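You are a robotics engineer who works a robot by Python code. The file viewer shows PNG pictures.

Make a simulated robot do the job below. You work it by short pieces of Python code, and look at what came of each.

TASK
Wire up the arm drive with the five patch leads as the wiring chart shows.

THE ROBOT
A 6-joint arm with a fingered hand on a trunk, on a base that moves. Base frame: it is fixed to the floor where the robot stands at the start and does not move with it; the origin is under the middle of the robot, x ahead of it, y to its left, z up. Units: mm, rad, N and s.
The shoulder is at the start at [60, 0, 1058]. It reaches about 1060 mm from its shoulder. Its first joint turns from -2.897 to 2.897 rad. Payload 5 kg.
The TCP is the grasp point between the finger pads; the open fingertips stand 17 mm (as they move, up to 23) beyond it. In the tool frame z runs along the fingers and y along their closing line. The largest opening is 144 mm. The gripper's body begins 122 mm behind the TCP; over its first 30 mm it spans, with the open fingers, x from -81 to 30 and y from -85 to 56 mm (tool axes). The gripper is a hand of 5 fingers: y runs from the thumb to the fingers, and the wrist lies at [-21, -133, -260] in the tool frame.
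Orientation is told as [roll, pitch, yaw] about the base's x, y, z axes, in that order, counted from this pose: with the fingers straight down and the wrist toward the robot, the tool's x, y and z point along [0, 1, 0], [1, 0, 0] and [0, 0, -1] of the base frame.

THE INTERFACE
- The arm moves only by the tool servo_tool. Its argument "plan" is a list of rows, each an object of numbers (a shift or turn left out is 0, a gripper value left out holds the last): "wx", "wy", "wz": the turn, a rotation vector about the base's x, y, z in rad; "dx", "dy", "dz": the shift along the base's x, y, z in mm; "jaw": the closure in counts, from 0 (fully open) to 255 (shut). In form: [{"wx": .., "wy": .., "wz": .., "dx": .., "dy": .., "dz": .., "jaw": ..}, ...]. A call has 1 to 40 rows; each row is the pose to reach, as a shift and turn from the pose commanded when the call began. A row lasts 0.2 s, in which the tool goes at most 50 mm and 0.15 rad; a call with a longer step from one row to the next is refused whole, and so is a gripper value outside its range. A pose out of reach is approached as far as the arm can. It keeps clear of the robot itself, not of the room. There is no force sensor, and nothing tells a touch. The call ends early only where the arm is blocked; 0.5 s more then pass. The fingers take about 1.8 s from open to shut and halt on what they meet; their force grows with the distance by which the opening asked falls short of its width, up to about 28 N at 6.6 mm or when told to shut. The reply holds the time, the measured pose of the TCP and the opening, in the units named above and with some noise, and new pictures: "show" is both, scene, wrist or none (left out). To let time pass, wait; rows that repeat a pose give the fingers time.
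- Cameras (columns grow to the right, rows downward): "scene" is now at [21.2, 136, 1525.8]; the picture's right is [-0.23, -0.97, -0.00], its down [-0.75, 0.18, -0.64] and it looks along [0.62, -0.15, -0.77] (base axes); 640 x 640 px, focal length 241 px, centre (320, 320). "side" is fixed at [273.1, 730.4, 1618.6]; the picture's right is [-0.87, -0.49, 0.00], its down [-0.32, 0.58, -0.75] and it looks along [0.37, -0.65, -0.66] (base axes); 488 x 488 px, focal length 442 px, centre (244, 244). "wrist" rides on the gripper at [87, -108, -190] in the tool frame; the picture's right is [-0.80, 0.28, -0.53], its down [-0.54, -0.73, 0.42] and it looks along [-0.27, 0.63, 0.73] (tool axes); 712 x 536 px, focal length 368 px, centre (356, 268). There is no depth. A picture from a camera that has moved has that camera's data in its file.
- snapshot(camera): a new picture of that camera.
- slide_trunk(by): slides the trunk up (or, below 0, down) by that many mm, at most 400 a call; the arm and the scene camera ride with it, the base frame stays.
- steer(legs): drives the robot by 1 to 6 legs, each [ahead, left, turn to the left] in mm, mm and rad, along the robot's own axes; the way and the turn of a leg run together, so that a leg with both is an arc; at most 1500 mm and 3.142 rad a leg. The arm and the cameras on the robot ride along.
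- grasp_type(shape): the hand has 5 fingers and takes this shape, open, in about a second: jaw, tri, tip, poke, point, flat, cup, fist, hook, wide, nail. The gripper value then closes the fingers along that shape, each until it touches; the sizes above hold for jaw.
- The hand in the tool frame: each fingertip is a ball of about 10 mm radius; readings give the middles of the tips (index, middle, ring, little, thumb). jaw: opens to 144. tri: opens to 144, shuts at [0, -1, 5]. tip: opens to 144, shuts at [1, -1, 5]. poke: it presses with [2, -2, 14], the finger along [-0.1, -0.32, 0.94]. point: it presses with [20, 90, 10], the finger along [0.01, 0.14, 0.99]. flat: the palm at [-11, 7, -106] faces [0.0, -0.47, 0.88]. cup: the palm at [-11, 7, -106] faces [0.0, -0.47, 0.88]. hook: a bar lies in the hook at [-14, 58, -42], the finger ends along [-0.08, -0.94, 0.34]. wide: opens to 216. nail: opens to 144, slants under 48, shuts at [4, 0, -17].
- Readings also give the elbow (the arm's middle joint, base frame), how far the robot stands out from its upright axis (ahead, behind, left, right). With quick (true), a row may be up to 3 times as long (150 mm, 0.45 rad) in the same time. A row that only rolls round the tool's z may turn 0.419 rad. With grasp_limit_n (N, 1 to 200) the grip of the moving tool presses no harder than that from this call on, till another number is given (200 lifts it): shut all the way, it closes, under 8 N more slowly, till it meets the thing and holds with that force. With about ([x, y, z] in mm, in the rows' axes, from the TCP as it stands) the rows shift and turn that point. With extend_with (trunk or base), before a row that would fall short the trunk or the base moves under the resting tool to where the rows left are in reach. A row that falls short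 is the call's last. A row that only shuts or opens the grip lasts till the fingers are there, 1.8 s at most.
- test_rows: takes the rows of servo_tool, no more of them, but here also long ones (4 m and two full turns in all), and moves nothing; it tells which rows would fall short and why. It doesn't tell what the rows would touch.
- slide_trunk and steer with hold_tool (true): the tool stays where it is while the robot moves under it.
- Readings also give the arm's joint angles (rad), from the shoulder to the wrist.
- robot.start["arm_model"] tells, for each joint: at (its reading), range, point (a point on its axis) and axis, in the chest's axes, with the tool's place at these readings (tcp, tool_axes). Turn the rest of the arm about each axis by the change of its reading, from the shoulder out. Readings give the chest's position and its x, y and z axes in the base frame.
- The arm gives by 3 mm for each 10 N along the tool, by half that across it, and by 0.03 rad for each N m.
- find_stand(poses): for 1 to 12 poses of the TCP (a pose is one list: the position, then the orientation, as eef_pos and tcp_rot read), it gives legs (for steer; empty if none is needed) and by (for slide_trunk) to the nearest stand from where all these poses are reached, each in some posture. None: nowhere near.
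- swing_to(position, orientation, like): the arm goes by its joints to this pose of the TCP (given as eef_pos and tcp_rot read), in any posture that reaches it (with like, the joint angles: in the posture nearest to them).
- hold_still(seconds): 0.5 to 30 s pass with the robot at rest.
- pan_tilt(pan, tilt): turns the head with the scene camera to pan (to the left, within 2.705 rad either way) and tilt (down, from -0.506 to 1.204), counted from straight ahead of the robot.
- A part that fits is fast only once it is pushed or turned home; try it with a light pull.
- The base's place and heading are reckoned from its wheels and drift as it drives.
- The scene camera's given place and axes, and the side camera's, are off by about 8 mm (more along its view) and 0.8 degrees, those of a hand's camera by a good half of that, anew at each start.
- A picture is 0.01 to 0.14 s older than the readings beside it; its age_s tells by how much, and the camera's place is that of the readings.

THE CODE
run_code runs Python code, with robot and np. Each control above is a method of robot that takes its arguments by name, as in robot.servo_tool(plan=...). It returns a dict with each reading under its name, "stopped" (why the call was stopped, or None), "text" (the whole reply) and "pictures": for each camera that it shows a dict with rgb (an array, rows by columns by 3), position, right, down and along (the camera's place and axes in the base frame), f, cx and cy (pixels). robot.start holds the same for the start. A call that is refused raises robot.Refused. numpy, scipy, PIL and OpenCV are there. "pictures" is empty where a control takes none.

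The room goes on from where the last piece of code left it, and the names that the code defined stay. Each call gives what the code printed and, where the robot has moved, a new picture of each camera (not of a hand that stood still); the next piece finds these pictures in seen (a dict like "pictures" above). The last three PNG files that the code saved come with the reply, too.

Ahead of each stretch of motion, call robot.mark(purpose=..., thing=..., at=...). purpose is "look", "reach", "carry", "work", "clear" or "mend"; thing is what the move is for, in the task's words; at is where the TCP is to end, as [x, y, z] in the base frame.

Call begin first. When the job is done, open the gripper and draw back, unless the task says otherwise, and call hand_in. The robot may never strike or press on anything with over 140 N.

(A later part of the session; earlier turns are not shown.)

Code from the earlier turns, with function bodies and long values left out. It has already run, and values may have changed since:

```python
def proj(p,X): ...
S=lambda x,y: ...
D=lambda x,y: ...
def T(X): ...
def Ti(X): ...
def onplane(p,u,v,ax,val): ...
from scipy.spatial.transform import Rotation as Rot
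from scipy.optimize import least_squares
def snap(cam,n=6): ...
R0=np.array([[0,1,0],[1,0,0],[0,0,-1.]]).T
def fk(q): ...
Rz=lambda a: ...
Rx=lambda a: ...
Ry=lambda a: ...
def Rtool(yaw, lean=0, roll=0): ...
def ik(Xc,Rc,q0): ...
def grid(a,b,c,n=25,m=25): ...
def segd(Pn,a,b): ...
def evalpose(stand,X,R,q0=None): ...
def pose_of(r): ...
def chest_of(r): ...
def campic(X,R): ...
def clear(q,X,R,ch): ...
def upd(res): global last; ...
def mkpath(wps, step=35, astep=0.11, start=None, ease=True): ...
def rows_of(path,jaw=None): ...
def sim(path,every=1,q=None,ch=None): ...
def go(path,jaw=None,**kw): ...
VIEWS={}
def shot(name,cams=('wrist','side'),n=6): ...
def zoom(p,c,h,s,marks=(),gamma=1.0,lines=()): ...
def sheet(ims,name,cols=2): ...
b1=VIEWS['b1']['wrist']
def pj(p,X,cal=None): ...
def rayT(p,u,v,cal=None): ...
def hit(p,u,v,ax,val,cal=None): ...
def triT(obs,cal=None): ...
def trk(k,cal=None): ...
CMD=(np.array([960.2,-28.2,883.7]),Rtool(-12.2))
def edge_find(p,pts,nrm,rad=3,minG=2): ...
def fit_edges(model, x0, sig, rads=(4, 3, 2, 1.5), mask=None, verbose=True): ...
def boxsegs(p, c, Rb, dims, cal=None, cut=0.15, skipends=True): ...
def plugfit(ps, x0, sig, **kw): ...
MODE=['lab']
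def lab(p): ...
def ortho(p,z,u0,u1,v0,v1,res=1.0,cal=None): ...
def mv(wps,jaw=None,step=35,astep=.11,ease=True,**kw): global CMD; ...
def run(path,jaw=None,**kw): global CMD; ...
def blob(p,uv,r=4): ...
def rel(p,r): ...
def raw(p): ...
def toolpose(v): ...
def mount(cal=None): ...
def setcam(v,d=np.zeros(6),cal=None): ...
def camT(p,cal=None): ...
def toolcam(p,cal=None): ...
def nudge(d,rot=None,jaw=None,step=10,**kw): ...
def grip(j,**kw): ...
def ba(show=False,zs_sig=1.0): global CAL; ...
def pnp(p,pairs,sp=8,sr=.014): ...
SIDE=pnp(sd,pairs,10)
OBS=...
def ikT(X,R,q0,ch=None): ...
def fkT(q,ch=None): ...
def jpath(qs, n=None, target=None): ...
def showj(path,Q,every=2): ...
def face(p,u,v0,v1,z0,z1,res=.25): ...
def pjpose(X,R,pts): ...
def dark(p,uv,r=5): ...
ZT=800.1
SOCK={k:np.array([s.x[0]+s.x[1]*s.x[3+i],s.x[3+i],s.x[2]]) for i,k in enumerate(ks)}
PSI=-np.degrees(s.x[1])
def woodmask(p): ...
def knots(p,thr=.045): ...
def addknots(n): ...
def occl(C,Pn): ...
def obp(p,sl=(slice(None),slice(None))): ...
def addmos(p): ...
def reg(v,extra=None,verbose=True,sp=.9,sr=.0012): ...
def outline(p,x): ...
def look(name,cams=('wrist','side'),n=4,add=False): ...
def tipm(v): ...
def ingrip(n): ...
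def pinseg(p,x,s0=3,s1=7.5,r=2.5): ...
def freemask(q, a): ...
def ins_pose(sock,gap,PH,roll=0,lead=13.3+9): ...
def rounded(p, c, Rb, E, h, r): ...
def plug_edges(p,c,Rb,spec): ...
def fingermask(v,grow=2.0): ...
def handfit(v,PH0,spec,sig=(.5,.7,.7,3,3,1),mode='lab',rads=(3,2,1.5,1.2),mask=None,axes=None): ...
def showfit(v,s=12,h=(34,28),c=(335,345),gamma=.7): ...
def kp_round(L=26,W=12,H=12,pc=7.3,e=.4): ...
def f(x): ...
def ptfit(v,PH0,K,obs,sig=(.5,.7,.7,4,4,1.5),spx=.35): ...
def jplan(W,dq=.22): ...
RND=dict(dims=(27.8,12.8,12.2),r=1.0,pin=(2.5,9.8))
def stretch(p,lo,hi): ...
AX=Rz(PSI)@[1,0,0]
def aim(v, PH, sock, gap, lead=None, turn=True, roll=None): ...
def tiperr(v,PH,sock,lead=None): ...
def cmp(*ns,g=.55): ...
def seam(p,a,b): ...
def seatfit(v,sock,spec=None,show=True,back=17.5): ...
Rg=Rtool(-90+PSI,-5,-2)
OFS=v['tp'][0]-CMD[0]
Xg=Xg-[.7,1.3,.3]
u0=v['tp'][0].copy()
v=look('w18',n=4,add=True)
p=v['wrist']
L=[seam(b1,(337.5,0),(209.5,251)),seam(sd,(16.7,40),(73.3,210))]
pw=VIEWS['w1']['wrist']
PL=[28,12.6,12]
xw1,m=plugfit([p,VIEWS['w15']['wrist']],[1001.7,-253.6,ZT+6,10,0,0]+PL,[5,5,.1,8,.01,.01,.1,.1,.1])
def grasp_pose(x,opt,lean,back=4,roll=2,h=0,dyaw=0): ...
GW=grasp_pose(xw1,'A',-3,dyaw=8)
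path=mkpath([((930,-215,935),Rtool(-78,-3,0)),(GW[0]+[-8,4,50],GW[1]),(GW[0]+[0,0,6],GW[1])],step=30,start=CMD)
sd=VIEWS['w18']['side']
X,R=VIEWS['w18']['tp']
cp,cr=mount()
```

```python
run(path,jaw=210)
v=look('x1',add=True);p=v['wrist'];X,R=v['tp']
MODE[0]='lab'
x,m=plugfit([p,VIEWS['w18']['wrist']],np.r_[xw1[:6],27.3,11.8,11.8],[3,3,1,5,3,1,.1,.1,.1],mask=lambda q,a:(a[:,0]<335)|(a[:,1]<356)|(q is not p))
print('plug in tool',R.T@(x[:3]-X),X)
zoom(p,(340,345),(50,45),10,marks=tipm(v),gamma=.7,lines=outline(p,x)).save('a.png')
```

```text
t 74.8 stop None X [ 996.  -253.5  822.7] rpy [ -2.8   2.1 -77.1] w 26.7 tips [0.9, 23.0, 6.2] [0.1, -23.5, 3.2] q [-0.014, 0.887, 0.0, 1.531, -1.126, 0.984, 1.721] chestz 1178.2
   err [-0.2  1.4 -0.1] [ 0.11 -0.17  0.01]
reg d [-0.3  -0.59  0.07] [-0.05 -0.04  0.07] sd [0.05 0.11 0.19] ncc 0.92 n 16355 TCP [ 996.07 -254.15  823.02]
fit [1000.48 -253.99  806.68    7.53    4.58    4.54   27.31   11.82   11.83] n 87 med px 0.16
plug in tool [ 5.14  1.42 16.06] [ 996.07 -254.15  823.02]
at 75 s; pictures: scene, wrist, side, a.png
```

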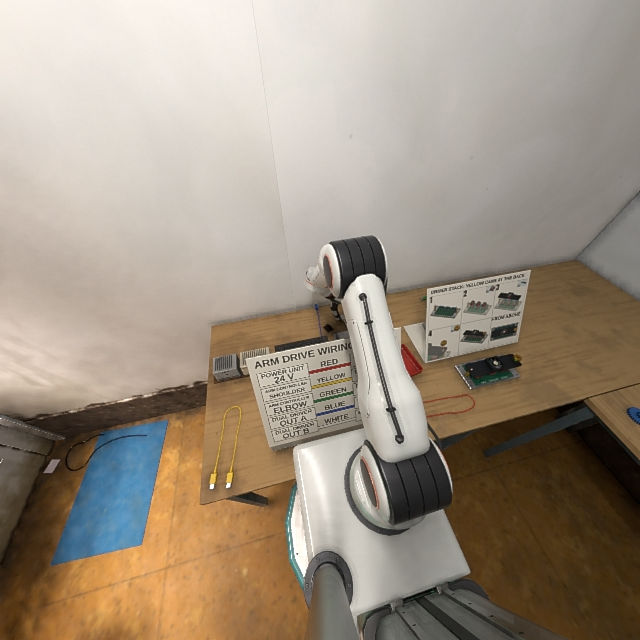

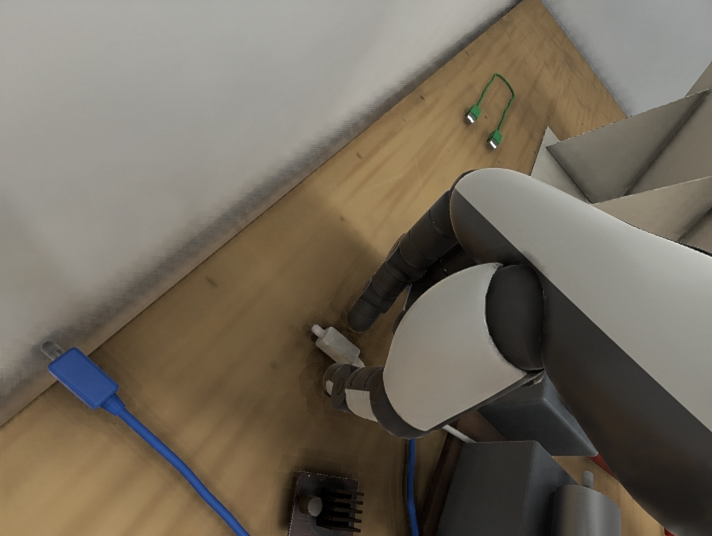

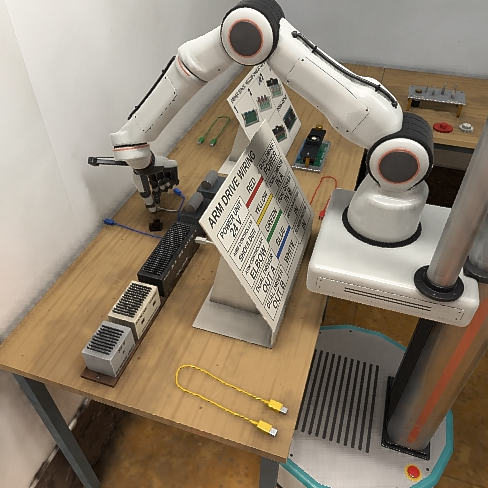

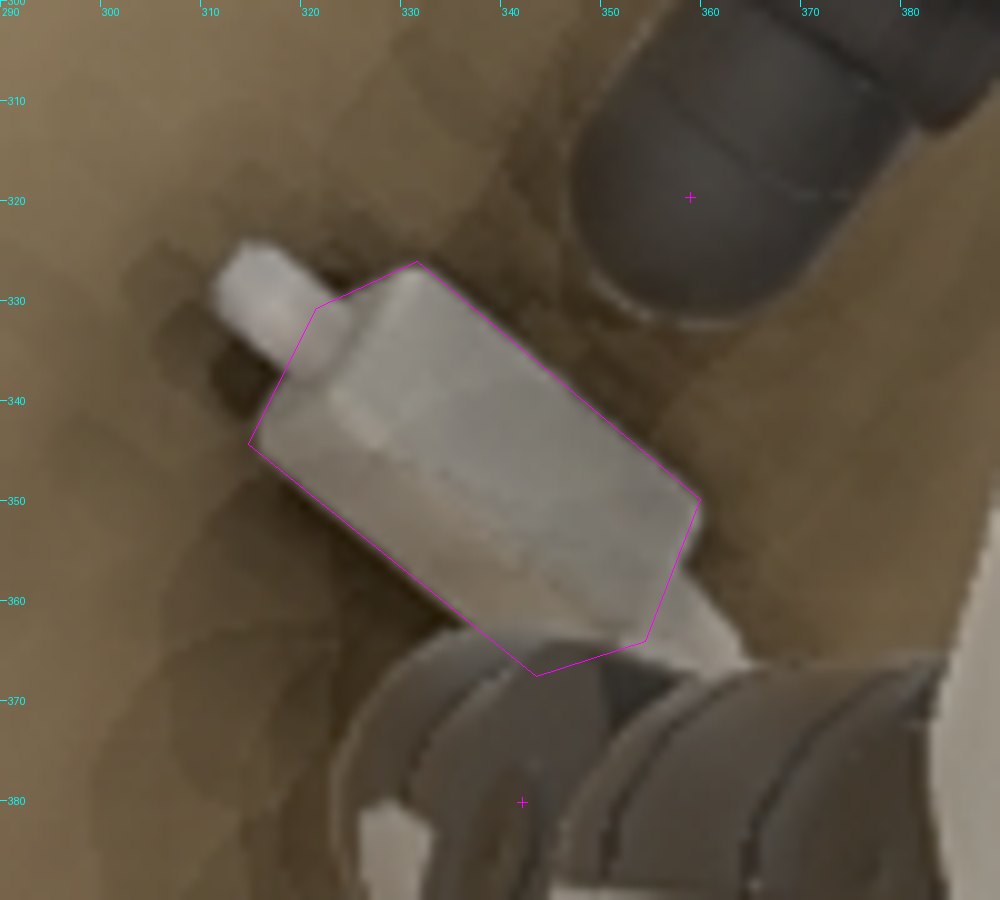

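```python
d=R[:,1]*1.6;d[2]=-6.6
nudge(d,step=4)
grip(255,grasp_limit_n=6);grip(255,grasp_limit_n=200)
v=look('x2',n=3)
zoom(v['wrist'],(335,345),(34,28),14,gamma=.6).save('a.png')
pw=VIEWS['x1']['wrist'];MODE[0]='chroma'
c=hit(pw,84,378,2,ZT+6);xb,m=plugfit([pw,VIEWS['w1']['wrist']],np.r_[c,-10,0,0,27.3,11.8,11.8],[5,5,.1,8,.01,.01,1,1,1],rads=(6,4,3,2))
a=Rz(xb[3])@[1,0,0]
zoom(pw,(84,378),(50,45),10,gamma=.7,lines=outline(pw,xb),marks=pj(pw,[xb[:3]+a*(xb[6]/2+s_) for s_ in(0,5,10)])).save('b.png')
```

```text
t 75.5 stop None X [ 998.7 -255.1  819.1] rpy [ -2.8   1.9 -77.2] w 26.7 tips [-0.4, 21.8, 5.2] [0.1, -23.5, 3.2] q [-0.012, 0.901, 0.0, 1.518, -1.129, 0.983, 1.726] chestz 1178.3
   err [2.1 1.4 2.9] [-0.   -0.2  -0.11]
t 76.8 stop None X [ 998.6 -255.7  818.4] rpy [ -2.7   1.9 -77.1] w 10.9 tips [1.1, 14.5, 6.1] [0.6, -16.0, 3.9] q [-0.012, 0.901, 0.0, 1.518, -1.133, 0.983, 1.728] chestz 1178.2
   err [2.1 0.8 2.2] [-0.03 -0.32  0.  ]
t 77.5 stop None X [ 998.7 -255.4  818.2] rpy [ -2.7   2.1 -77.1] w 9.8 tips [2.9, 13.2, 4.7] [-2.0, -13.7, 2.6] q [-0.012, 0.901, 0.0, 1.518, -1.131, 0.981, 1.728] chestz 1178.2
   err [2.2 1.1 2. ] [ 0.19 -0.27 -0.06]
reg d [-0.    0.72 -0.33] [-0.09 -0.02  0.11] sd [0.03 0.07 0.11] ncc 0.94 n 17826 TCP [ 998.98 -254.92  818.43]
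fit [1093.28 -150.36  806.69   -2.12   -0.     -0.     26.82   11.99   11.99] n 128 med px 0.13
at 78 s; pictures: scene, wrist, side, a.png, b.png
```

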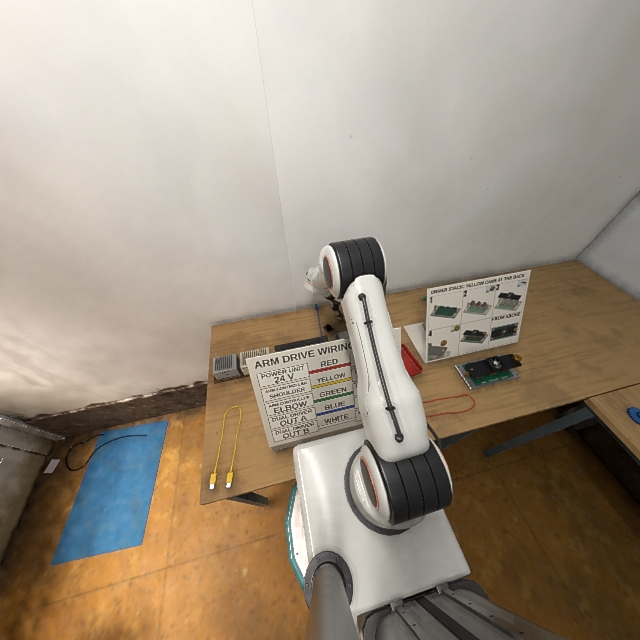

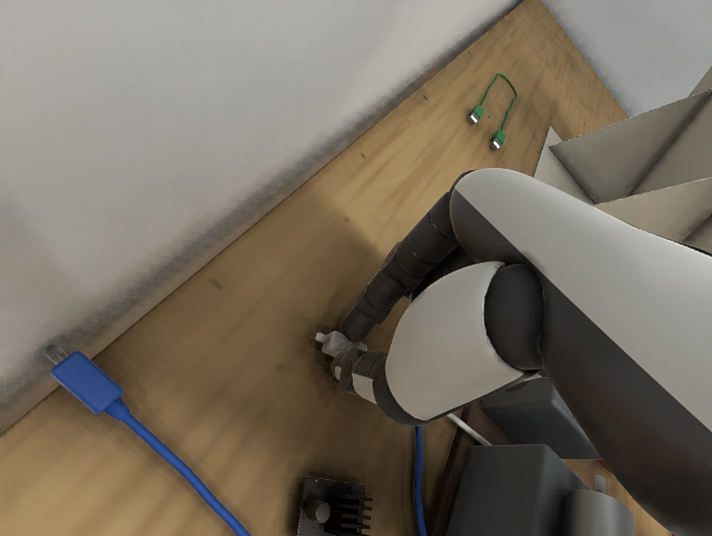

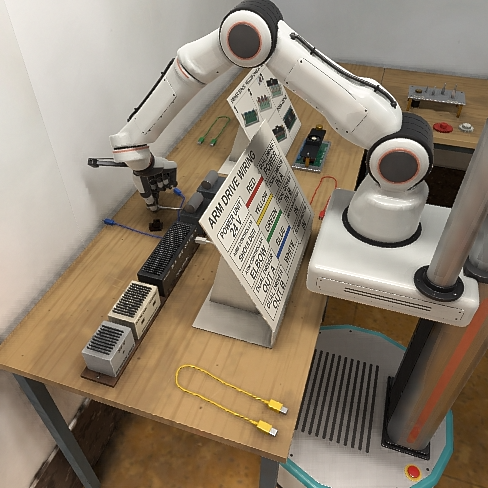

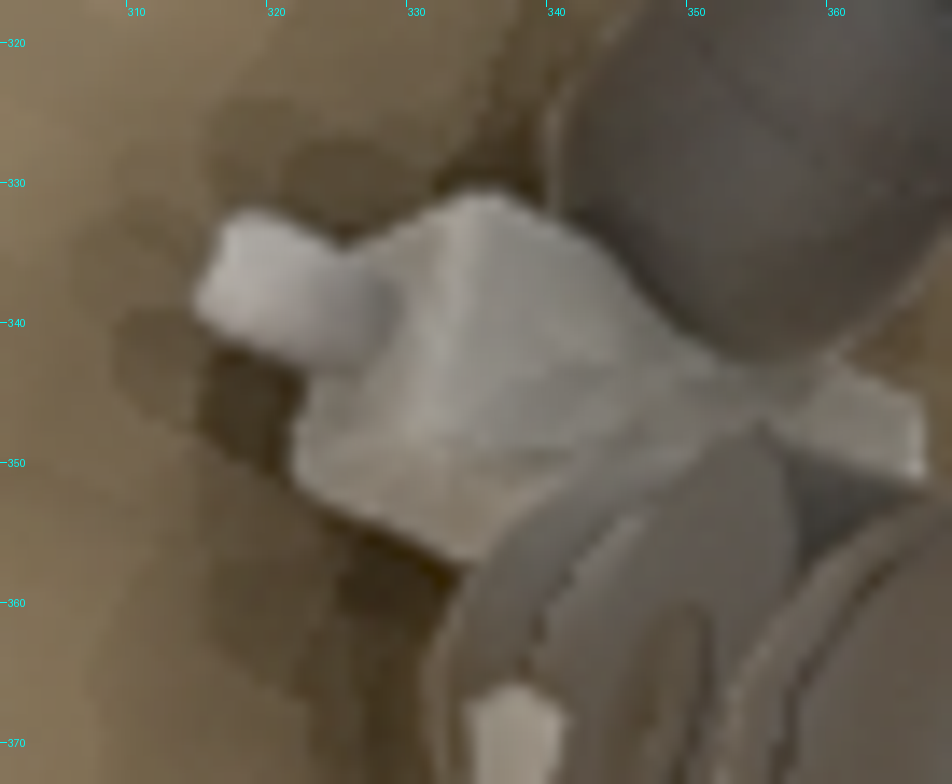

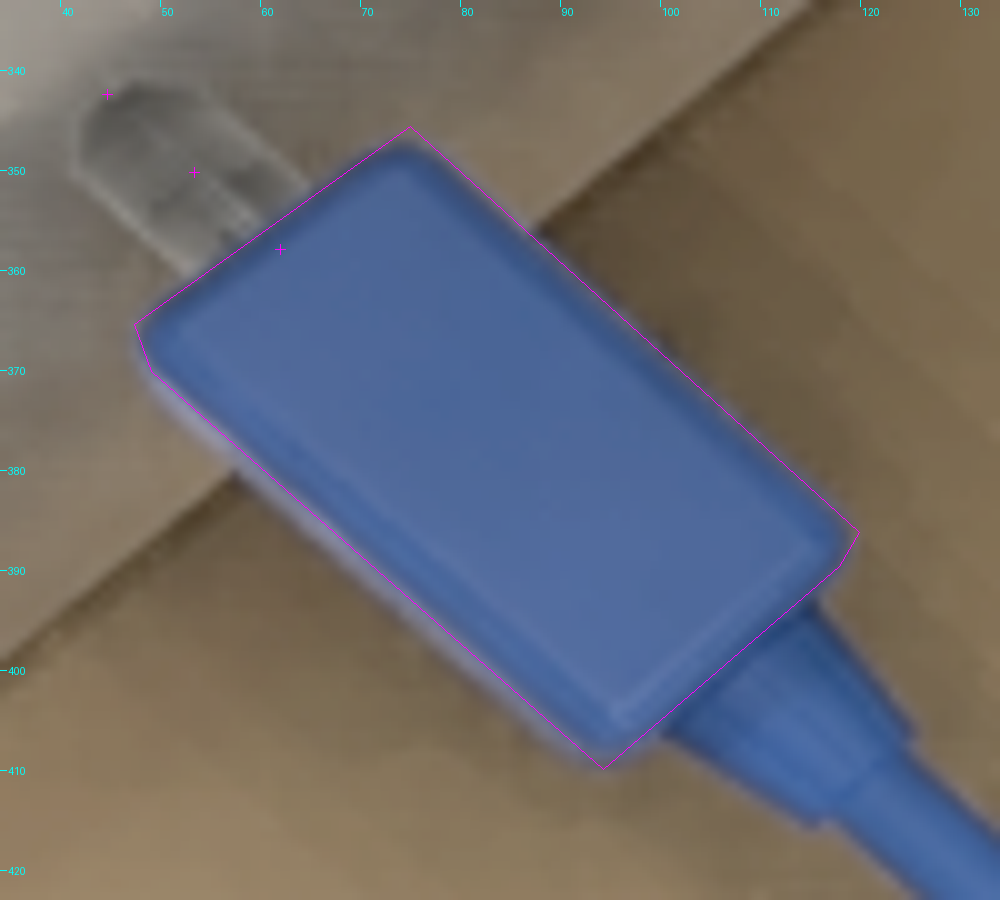

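```python
KR=kp_round(27.2,12.6,12.4,7.4,.55);LEAD=23.6;RND=dict(dims=(27.2,12.6,12.4),r=1.3,pin=(2.7,10))
v=VIEWS['x2'];X,R=v['tp']
def tablepose(v,u,vv,hd,h=6.25): X,R=v['tp'];return R.T@(np.array([u,vv,ZT+h])-X),R.T@Rz(hd)
PHx=ptfit(v,tablepose(v,1001,-254,22),KR,{'TFF':(335,331),'TFN':(330.5,347.5),'BFN':(322.2,351.5),'TRF':(366.6,345.5),'tip':(319.6,337),'base':(326.2,339.6)},sig=(3,3,.3,10,1,1.5))
print(PHx[0],PHx[1][:,0])
IP=ins_pose(SOCK['m1'],14,PHx,lead=LEAD);print(IP[0],Rot.from_matrix(IP[1]@R0.T).as_euler('xyz',degrees=True))
path=mkpath([(CMD[0]+[-2,0,30],CMD[1]),((975,-265,900),Rtool(-82,-3,2)),((900,-280,960),Rtool(-92,-3,2)),((800,-255,965),Rtool(-98,-3,2)),(IP[0]+[3,-5,55],IP[1]),IP],step=30,start=CMD);sim(path,2)
```

```text
ptfit [-1.04 -1.07  0.02 -1.06  0.09 -0.37] res [-0.3  0.1  0.3 -0.2  0.  -0.6 -0.3  0.  -1.3 -0.5  1.6  1.1]
[ 1.89  1.18 11.95] [ 0.99 -0.14 -0.04]
[ 773.23 -223.14  854.05] [ -2.89   2.26 -97.39]
0 [ 996. -257.  834.] [-0.01  0.87  1.54 -1.12  0.99  1.7 ] 0 {'wall': (152, 137, 46)}
2 [ 988. -259.  873.] [-0.01  0.79  1.57 -1.1   1.06  1.66] 0 {'wall': (155, 144, 48)}
4 [ 964. -269.  916.] [ 0.    0.68  1.63 -1.08  1.14  1.63] 0 {'wall': (169, 166, 63)}
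6 [ 912. -279.  957.] [ 0.02  0.52  1.77 -1.06  1.22  1.66] 0 {'wall': (207, 207, 103)}
8 [ 843. -271.  964.] [ 0.01  0.38  1.98 -1.05  1.21  1.77] 0 {}
10 [ 793. -250.  961.] [-0.04  0.29  2.12 -1.04  1.22  1.87] 0 {'chart1': (160, 103, 222)}
12 [ 776. -228.  911.] [-0.09  0.36  2.18 -1.04  1.11  2.03] 0 {'chart1': (116, 93, 203), 'rib1': (223, 111, 255)}
14 [ 774. -224.  872.] [-0.1   0.45  2.18 -1.06  1.03  2.14] 0 {'chart1': (95, 95, 208), 'rib1': (204, 102, 246)}
15 [ 773. -223.  854.] [-0.11  0.5   2.18 -1.07  1.    2.19] 0 {'chart1': (88, 97, 213), 'rib1': (196, 98, 242)}
at 78 s; pictures: none, as the robot has not moved
```

```python
robot.mark(purpose='carry',thing='white lead to the elbow motor IN',at=list(Ti([796,-223,854])))
run(path)
v=look('x3',n=3)
zoom(v['wrist'],(335,345),(34,28),14,gamma=.55,marks=VIEWS['x2']['marks']).save('a.png')
```

```text
t 81.5 stop None X [ 774.  -220.4  854.5] rpy [ -2.5   2.4 -97.4] w 8.5 tips [4.0, 13.5, 5.7] [3.1, -14.0, 3.5] q [-0.11, 0.499, 0.0, 2.176, -1.066, 0.998, 2.192] chestz 1177.7
   err [0.7 2.7 0.4] [ 0.1  -0.38 -0.03]
reg d [-0.57  0.67 -0.58] [-0.12 -0.1   0.07] sd [0.06 0.08 0.11] ncc 0.89 n 18731 TCP [ 773.51 -220.11  853.47]
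at 81 s; pictures: scene, wrist, side, a.png
```

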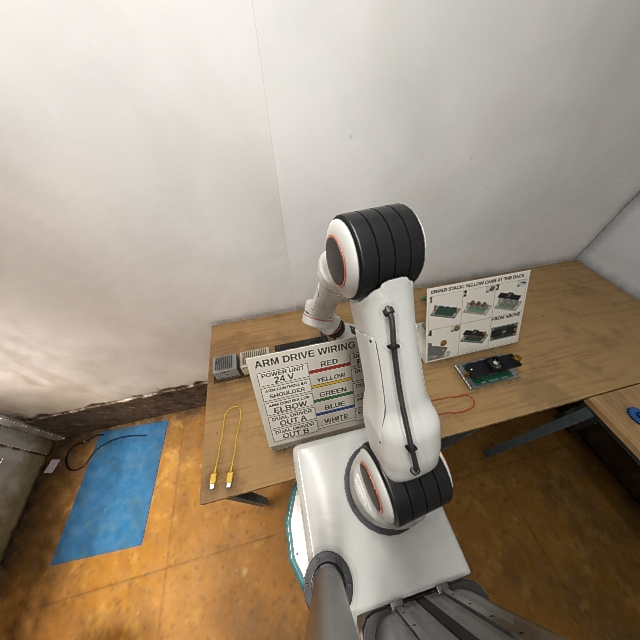

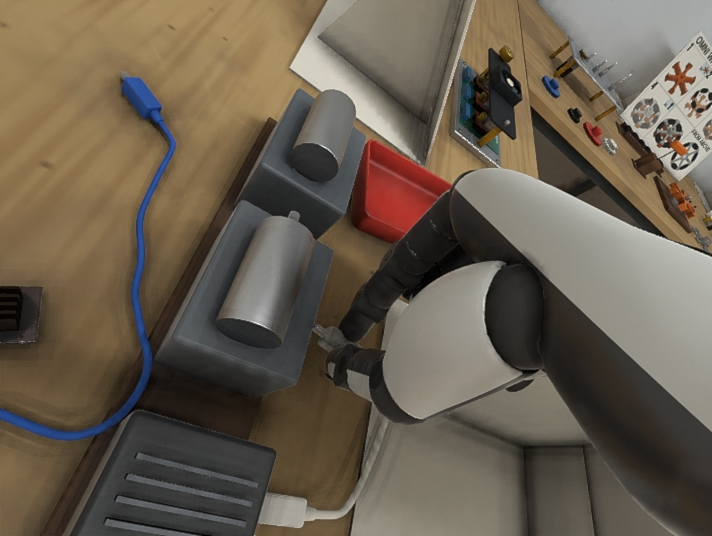

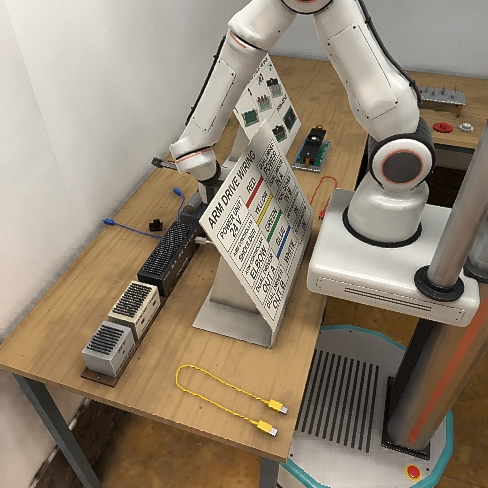

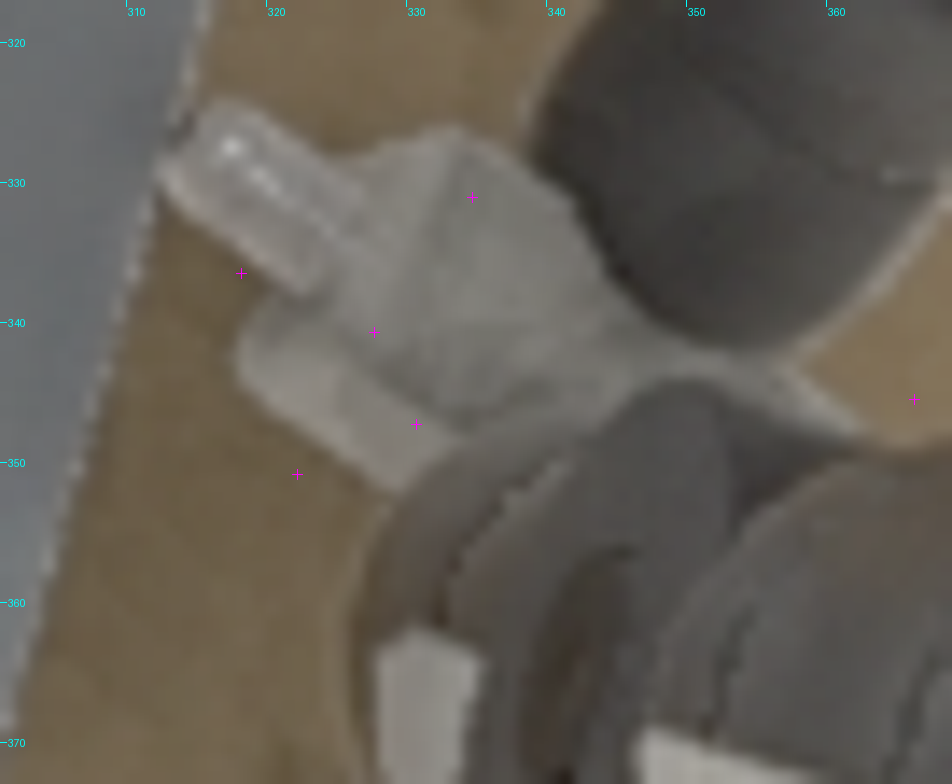

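```python
def ptfit(v,PH0,K,obs,sig=(.5,.7,.7,4,4,1.5),spx=.4,mean=(0,0,0,0,0,0),lines=()):
    p=toolcam(v['wrist']);c0,Rb0=PH0
    def pose(x): return c0+Rb0@x[:3],Rb0@Rz(x[3])@Ry(-x[4])@Rx(x[5])
    def f(x):
        c,Rb=pose(x);res=[(pj(p,c+Rb@K[k])-uv)/spx for k,uv in obs.items()]
        for a,b,uv in lines:
            A,B=pj(p,c+Rb@K[a]),pj(p,c+Rb@K[b]);n=np.array([B[1]-A[1],A[0]-B[0]]);res.append([(uv-A)@n/np.linalg.norm(n)/spx])
        return np.r_[np.concatenate(res),(x-mean)/np.array(sig)]
    s=least_squares(f,np.zeros(6));c,Rb=pose(s.x);print('ptfit',s.x,'res',(s.fun[:-6]*spx).round(1))
    v['marks']=[pj(p,c+Rb@K[k]) for k in list(obs)+['TRF']];return c,Rb
KR['tip']=[20.6,0,0];KR['base']=[14.6,0,0]
PHx=ptfit(VIEWS['x2'],tablepose(VIEWS['x2'],1000,-255,21),KR,{'TFF':(335,331),'TFN':(330.5,347.5),'BFN':(322.2,351.5),'TRF':(366.6,345.5),'tip':(319.4,336.9),'base':(326.2,339.6)},sig=(3,3,.3,10,1,1.5))
X,R=v['tp']
for mean,sig in(((2.95,0,0,-8.3,0,0),(.7,.5,.7,1.5,5,2)),((2.95,0,0,-8.3,0,0),(2,.5,.7,6,6,2))):
    ph=ptfit(v,PHx,KR,{'TFF':(333,326.2),'BFN':(318.2,343.7),'tip':(317.4,328.6),'base':(324.3,333.4)},mean=mean,sig=sig,lines=[('TFF','TRF',np.array([360,345.7])),('BFN','BRN',np.array([328.5,351.3]))])
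    print(ph[0],ph[1][:,0],'tip',tiperr(v,ph,SOCK['m1']),'axis',R@ph[1][:,0])
    if sig[0]<1: PH=ph
zoom(v['wrist'],(335,345),(34,28),14,gamma=.55,marks=v['marks']).save('a.png')
p=v['wrist'];x=np.r_[SOCK['outB']-AX*18.5,PSI,0,0,27.2,12.6,12.4]
zoom(p,(285,505),(45,30),12,gamma=.6,lines=outline(p,x)+[pj(p,[[811,-100,872],[811.3,-148,872]])]).save('b.png')
```

```text
ptfit [ 0.17 -0.5   0.02 -0.21 -0.16 -0.23] res [-0.2  0.1  0.3 -0.2  0.1 -0.5 -0.1  0.1 -0.5 -0.1  0.4  0.6]
ptfit [  3.56  -0.53  -0.04 -10.38   3.12  -0.64] res [ 0.7 -0.2 -0.2  0.2 -0.3  0.1 -0.2  0.3 -0.2  0. ]
[ 5.38  1.24 11.82] [ 0.99  0.04 -0.1 ] tip [-10.57  -1.9    0.7 ] axis [ 0.98 -0.17  0.06]
ptfit [  3.29  -0.33   0.06 -12.89  -0.56  -0.91] res [ 0.6 -0.2 -0.   0.2 -0.4 -0.1 -0.2  0.2 -0.   0.1]
[ 5.08  1.06 11.74] [ 1.    0.09 -0.04] tip [-11.01  -2.71  -0.71] axis [ 0.98 -0.22 -0.01]
at 81 s; pictures: a.png, b.png
```

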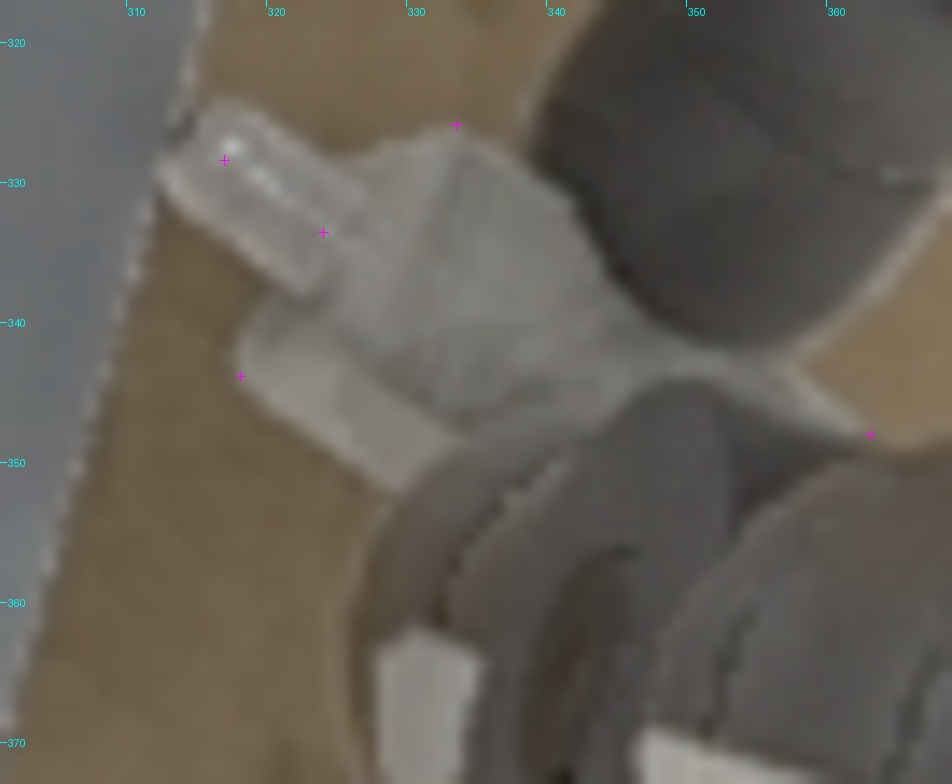

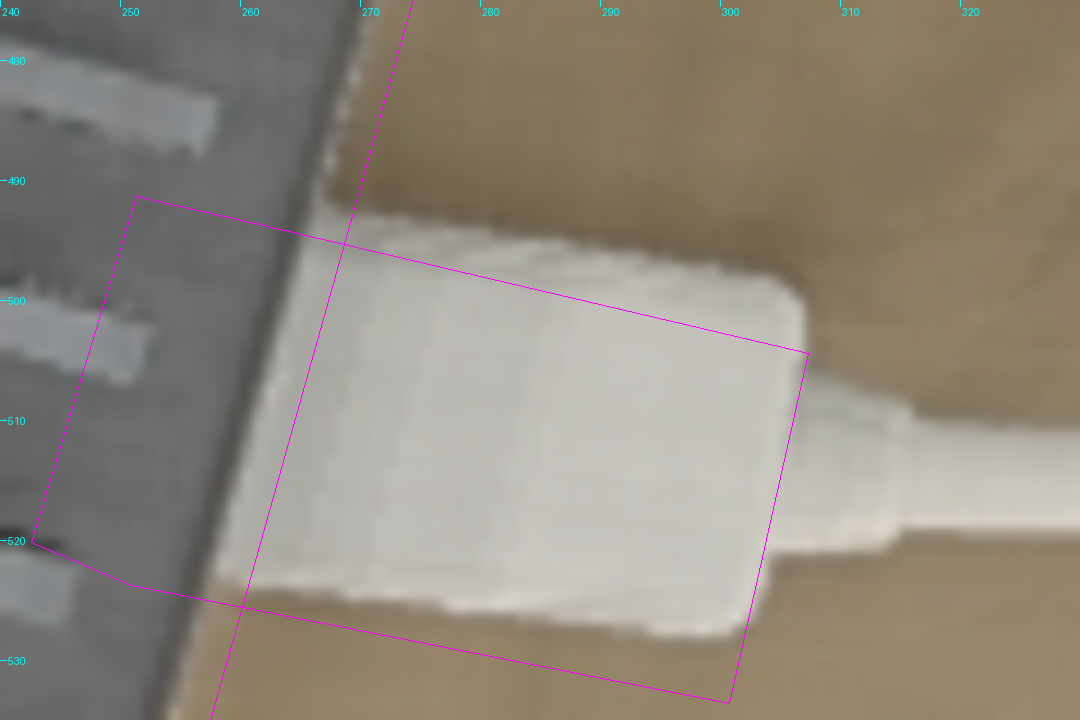

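```python
PH=((PH[0]+ph[0])/2,Rot.from_matrix([PH[1],ph[1]]).mean().as_matrix())
robot.mark(purpose='work',thing='white lead into the elbow motor IN',at=list(Ti([796,-223,854])))
A=aim(v,PH,SOCK['m1'],1.5)
sim(mkpath([(A[0]-AX*6,A[1]),A],6,start=CMD))
mv([(A[0]-AX*5,A[1]),A],step=6)
v=look('x4',n=3);print(tiperr(v,PH,SOCK['m1']),v['tp'][1]@PH[1][:,0],v['tp'][0]-CMD[0])
cmp('x3','x4')
```

```text
tip now [-10.77  -2.3   -0.01] axis [ 0.98 -0.19  0.02] move [ 8.94 -3.4   0.66] [-0.01  1.35 11.66]
0 [ 774. -225.  854.] [-0.1   0.49  2.19 -1.1   0.98  2.17] 0 {'chart1': (83, 92, 210), 'rib1': (192, 96, 240)}
1 [ 775. -226.  855.] [-0.1   0.48  2.21 -1.15  0.94  2.14] 0 {'chart1': (77, 85, 204), 'rib1': (187, 96, 238)}
2 [ 778. -227.  855.] [-0.1   0.48  2.22 -1.17  0.92  2.12] 0 {'chart1': (76, 84, 204), 'rib1': (185, 99, 239)}
3 [ 782. -227.  855.] [-0.1   0.48  2.21 -1.17  0.92  2.11] 0 {'chart1': (80, 88, 208), 'rib1': (188, 102, 243)}
t 82.6 stop None X [ 783.6 -224.1  855. ] rpy [ -4.1   2.1 -85.6] w 8.5 tips [4.0, 13.5, 5.7] [3.1, -14.0, 3.5] q [-0.103, 0.482, 0.0, 2.206, -1.171, 0.922, 2.121] chestz 1177.7
   err [1.5 2.4 0.3] [-0.08 -0.12  0.18]
reg d [-1.16  0.74 -0.57] [-0.12 -0.15 -0.03] sd [0.04 0.07 0.07] ncc 0.91 n 23860 TCP [ 782.32 -224.23  854.31]
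[-1.64 -0.76  0.16] [ 1.    0.01 -0.  ] [ 0.15  2.31 -0.41]
at 83 s; pictures: scene, wrist, side, a.png
```

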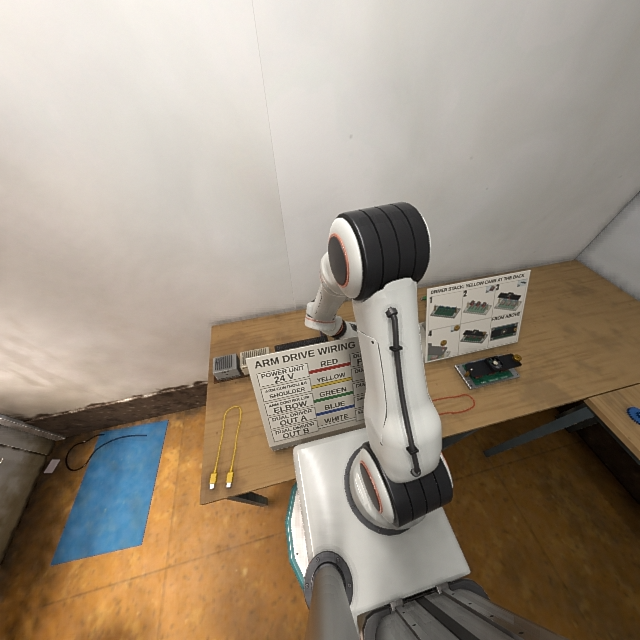

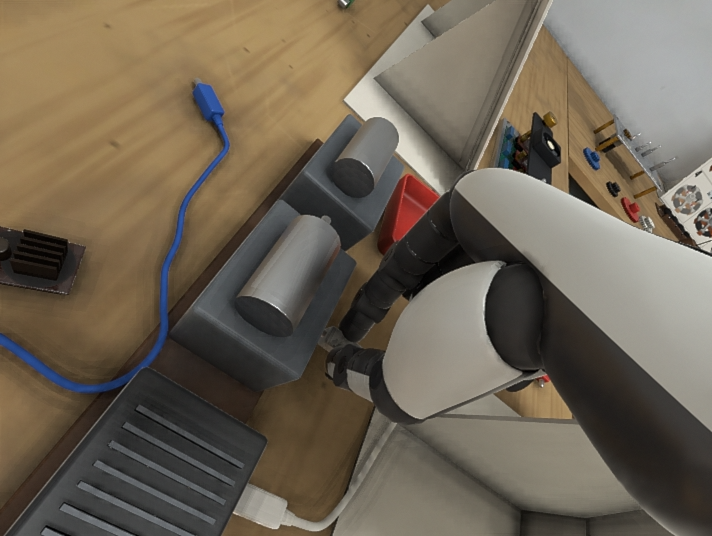

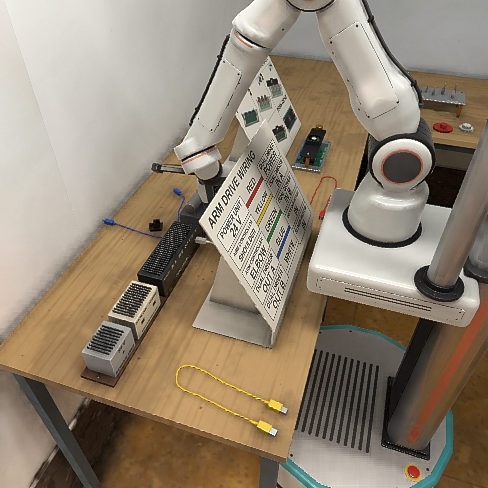

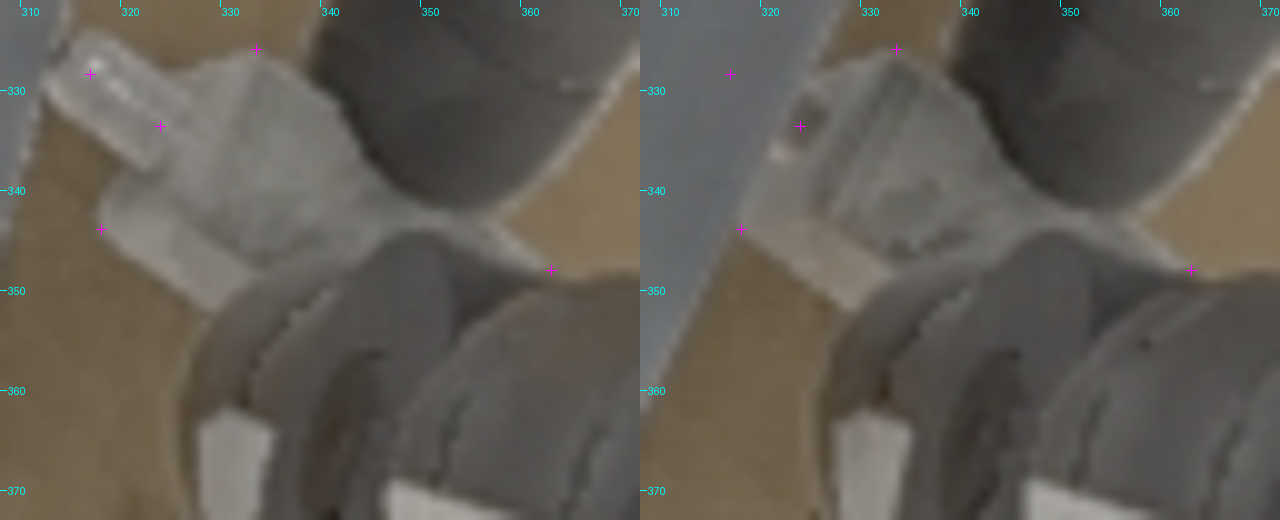

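```python
mv([(CMD[0]+[1,.9,-.1],CMD[1]),(CMD[0]+AX*6.3+[0,.9,-.1],CMD[1])],step=2.5)
v=look('x5',n=3);print(tiperr(v,PH,SOCK['m1']),v['tp'][0]-CMD[0])
cmp('x3','x4','x5')
```

```text
t 84.2 stop None X [ 789.7 -224.4  855.6] rpy [ -4.1   2.2 -85.7] w 0.0 tips [2.7, 8.3, 6.9] [0.9, -10.2, 4.5] q [-0.103, 0.489, 0.0, 2.189, -1.164, 0.93, 2.107] chestz 1177.7
   err [1.2 1.2 1. ] [-0.02 -0.17  0.06]
reg d [-0.65  1.11  0.11] [-0.14 -0.12  0.05] sd [0.05 0.07 0.08] ncc 0.91 n 24618 TCP [ 788.22 -223.8   855.46]
[ 4.26 -0.33  1.3 ] [-0.25  1.78  0.84]
at 84 s; pictures: scene, wrist, side, a.png
```

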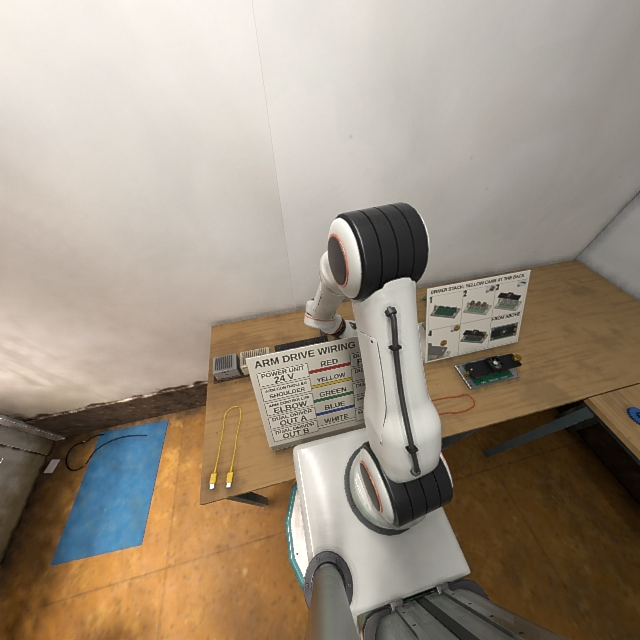

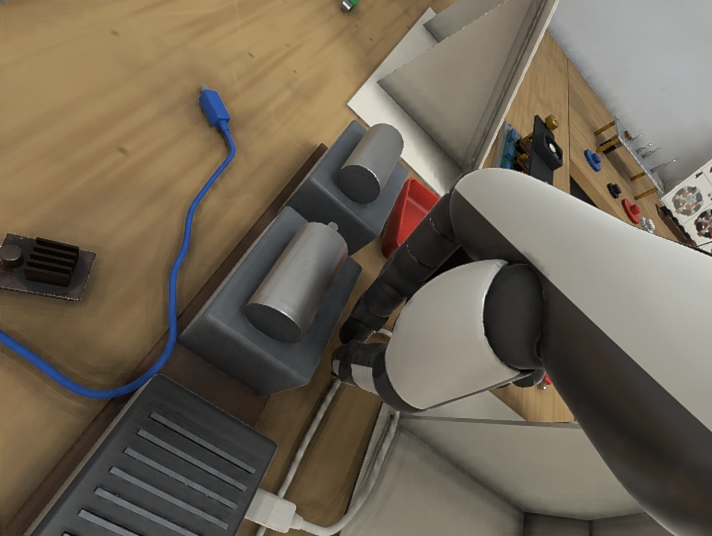

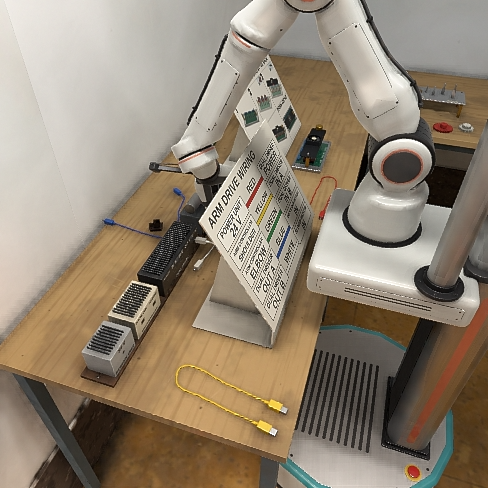

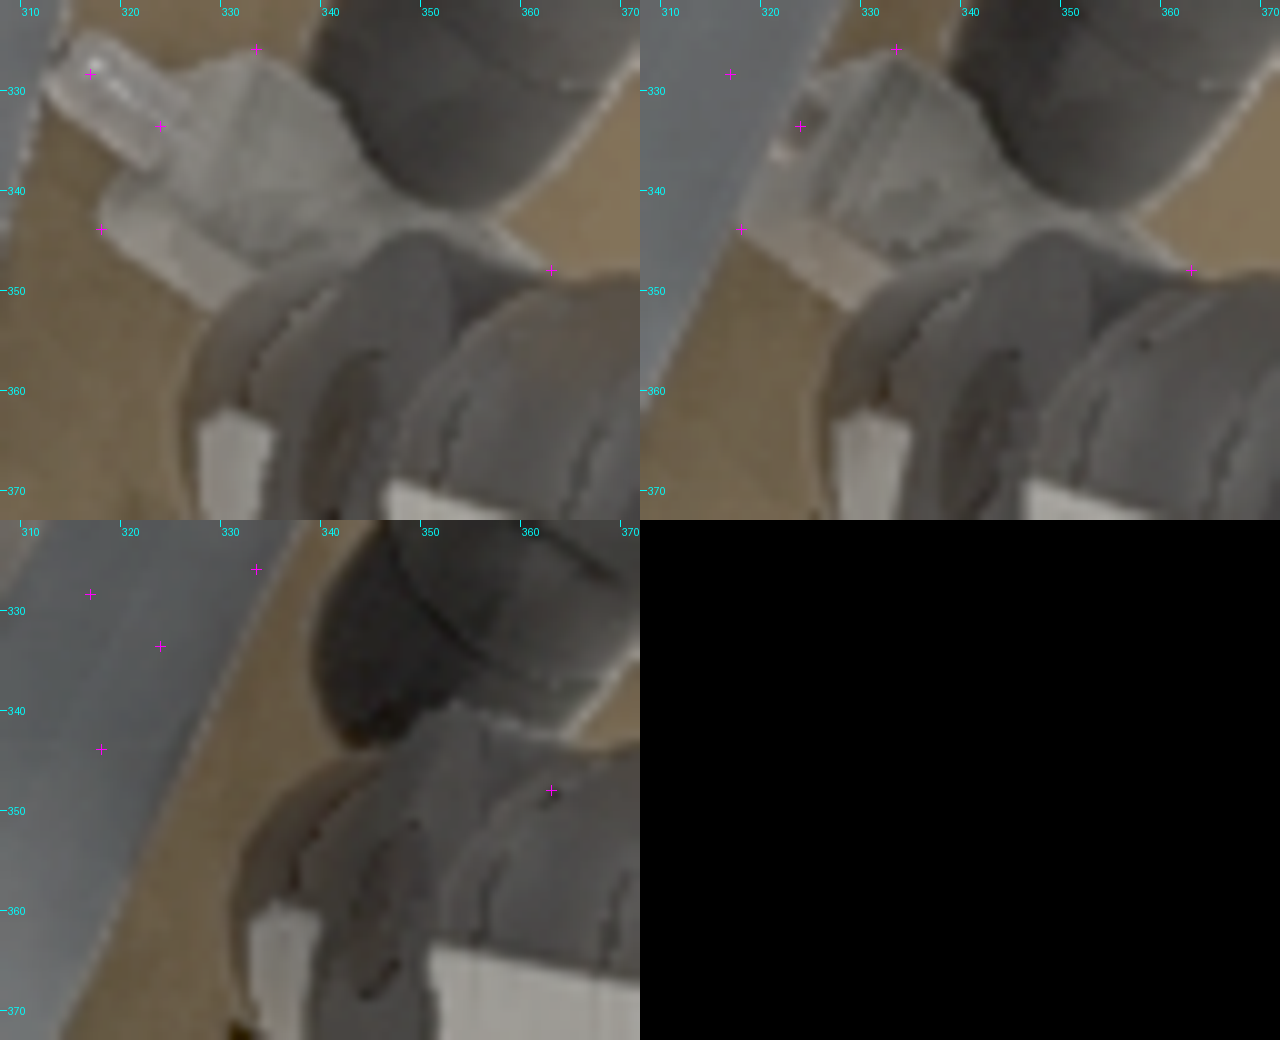

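```python
sd=snap('side',10);sd['CM']=SIDE
zoom(sd,(195,262),(36,36),14,gamma=.6).save('a.png')
zoom(v['wrist'],(330,430),(110,106),5,gamma=.6).save('b.png')
p=v['wrist']
for uv in[(258,534),(283,492),(310,435),(337,382),(385,333)]: print(hit(p,*uv,2,ZT+2))
for uv in[(194,270),(197.5,266),(201,262),(207,256)]: print(hit(sd,*uv,2,ZT+6))
```

```text
[ 772.42 -115.19  802.1 ]
[ 768.67 -139.65  802.1 ]
[ 767.49 -176.92  802.1 ]
[ 764.68 -219.92  802.1 ]
[ 740.43 -283.63  802.1 ]
[785.15 -50.68 806.1 ]
[782.36 -67.   806.1 ]
[779.51 -83.63 806.1 ]
[ 773.26 -109.82  806.1 ]
at 84 s; pictures: a.png, b.png
```

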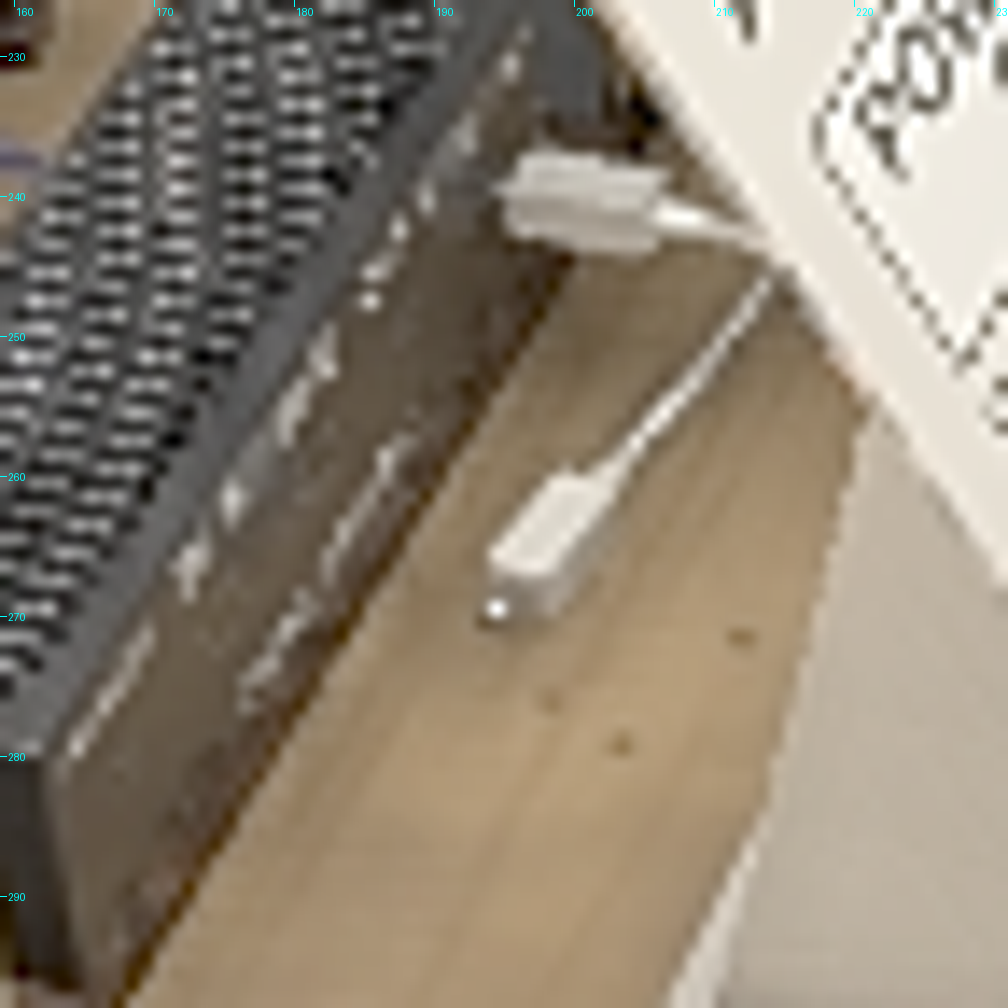

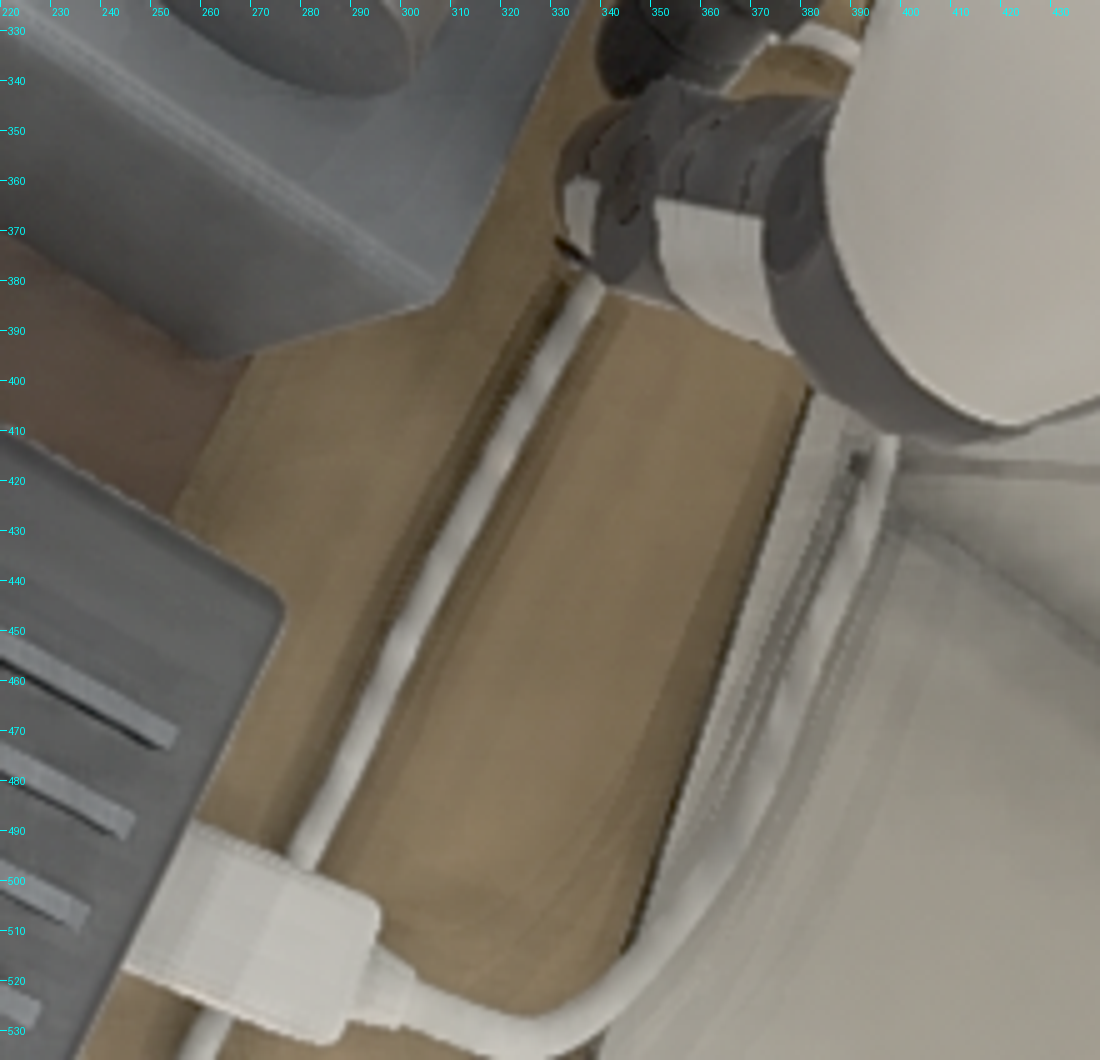

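```python
robot.mark(purpose='mend',thing='white lead, re-lay the loose end',at=list(Ti([789,-125,847])))
Rg=Rtool(-90+3,-5,-1);Xg=SOCK['outB']-AX*21.5+[0,-1.8,0]-Rg@[0.8,-0.5,5.2]-[.5,1.3,0]
mv([(CMD[0]+[-3,8,35],CMD[1]),(Xg+[-3,-20,48],Rg),(Xg+[-1,0,25],Rg),(Xg,Rg)],step=22,jaw=210)
v=look('y1',n=3);p=v['wrist']
zoom(p,(345,350),(50,40),10,gamma=.55,marks=tipm(v)).save('a.png')
```

```text
t 86.5 stop None X [ 790.5 -126.9  846.4] rpy [ -4.6  -1.2 -86.7] w 23.7 tips [0.7, 21.2, 5.5] [0.4, -24.1, 4.2] q [-0.354, 0.581, 0.0, 2.079, -1.075, 1.112, 2.162] chestz 1177.7
   err [ 1.8  0.3 -0.8] [-0.19 -0.37  0.17]
reg d [-0.54  0.59 -0.4 ] [-0.07 -0.06 -0.  ] sd [0.06 0.08 0.13] ncc 0.92 n 20649 TCP [ 789.91 -125.35  846.67]
at 86 s; pictures: scene, wrist, side, a.png
```

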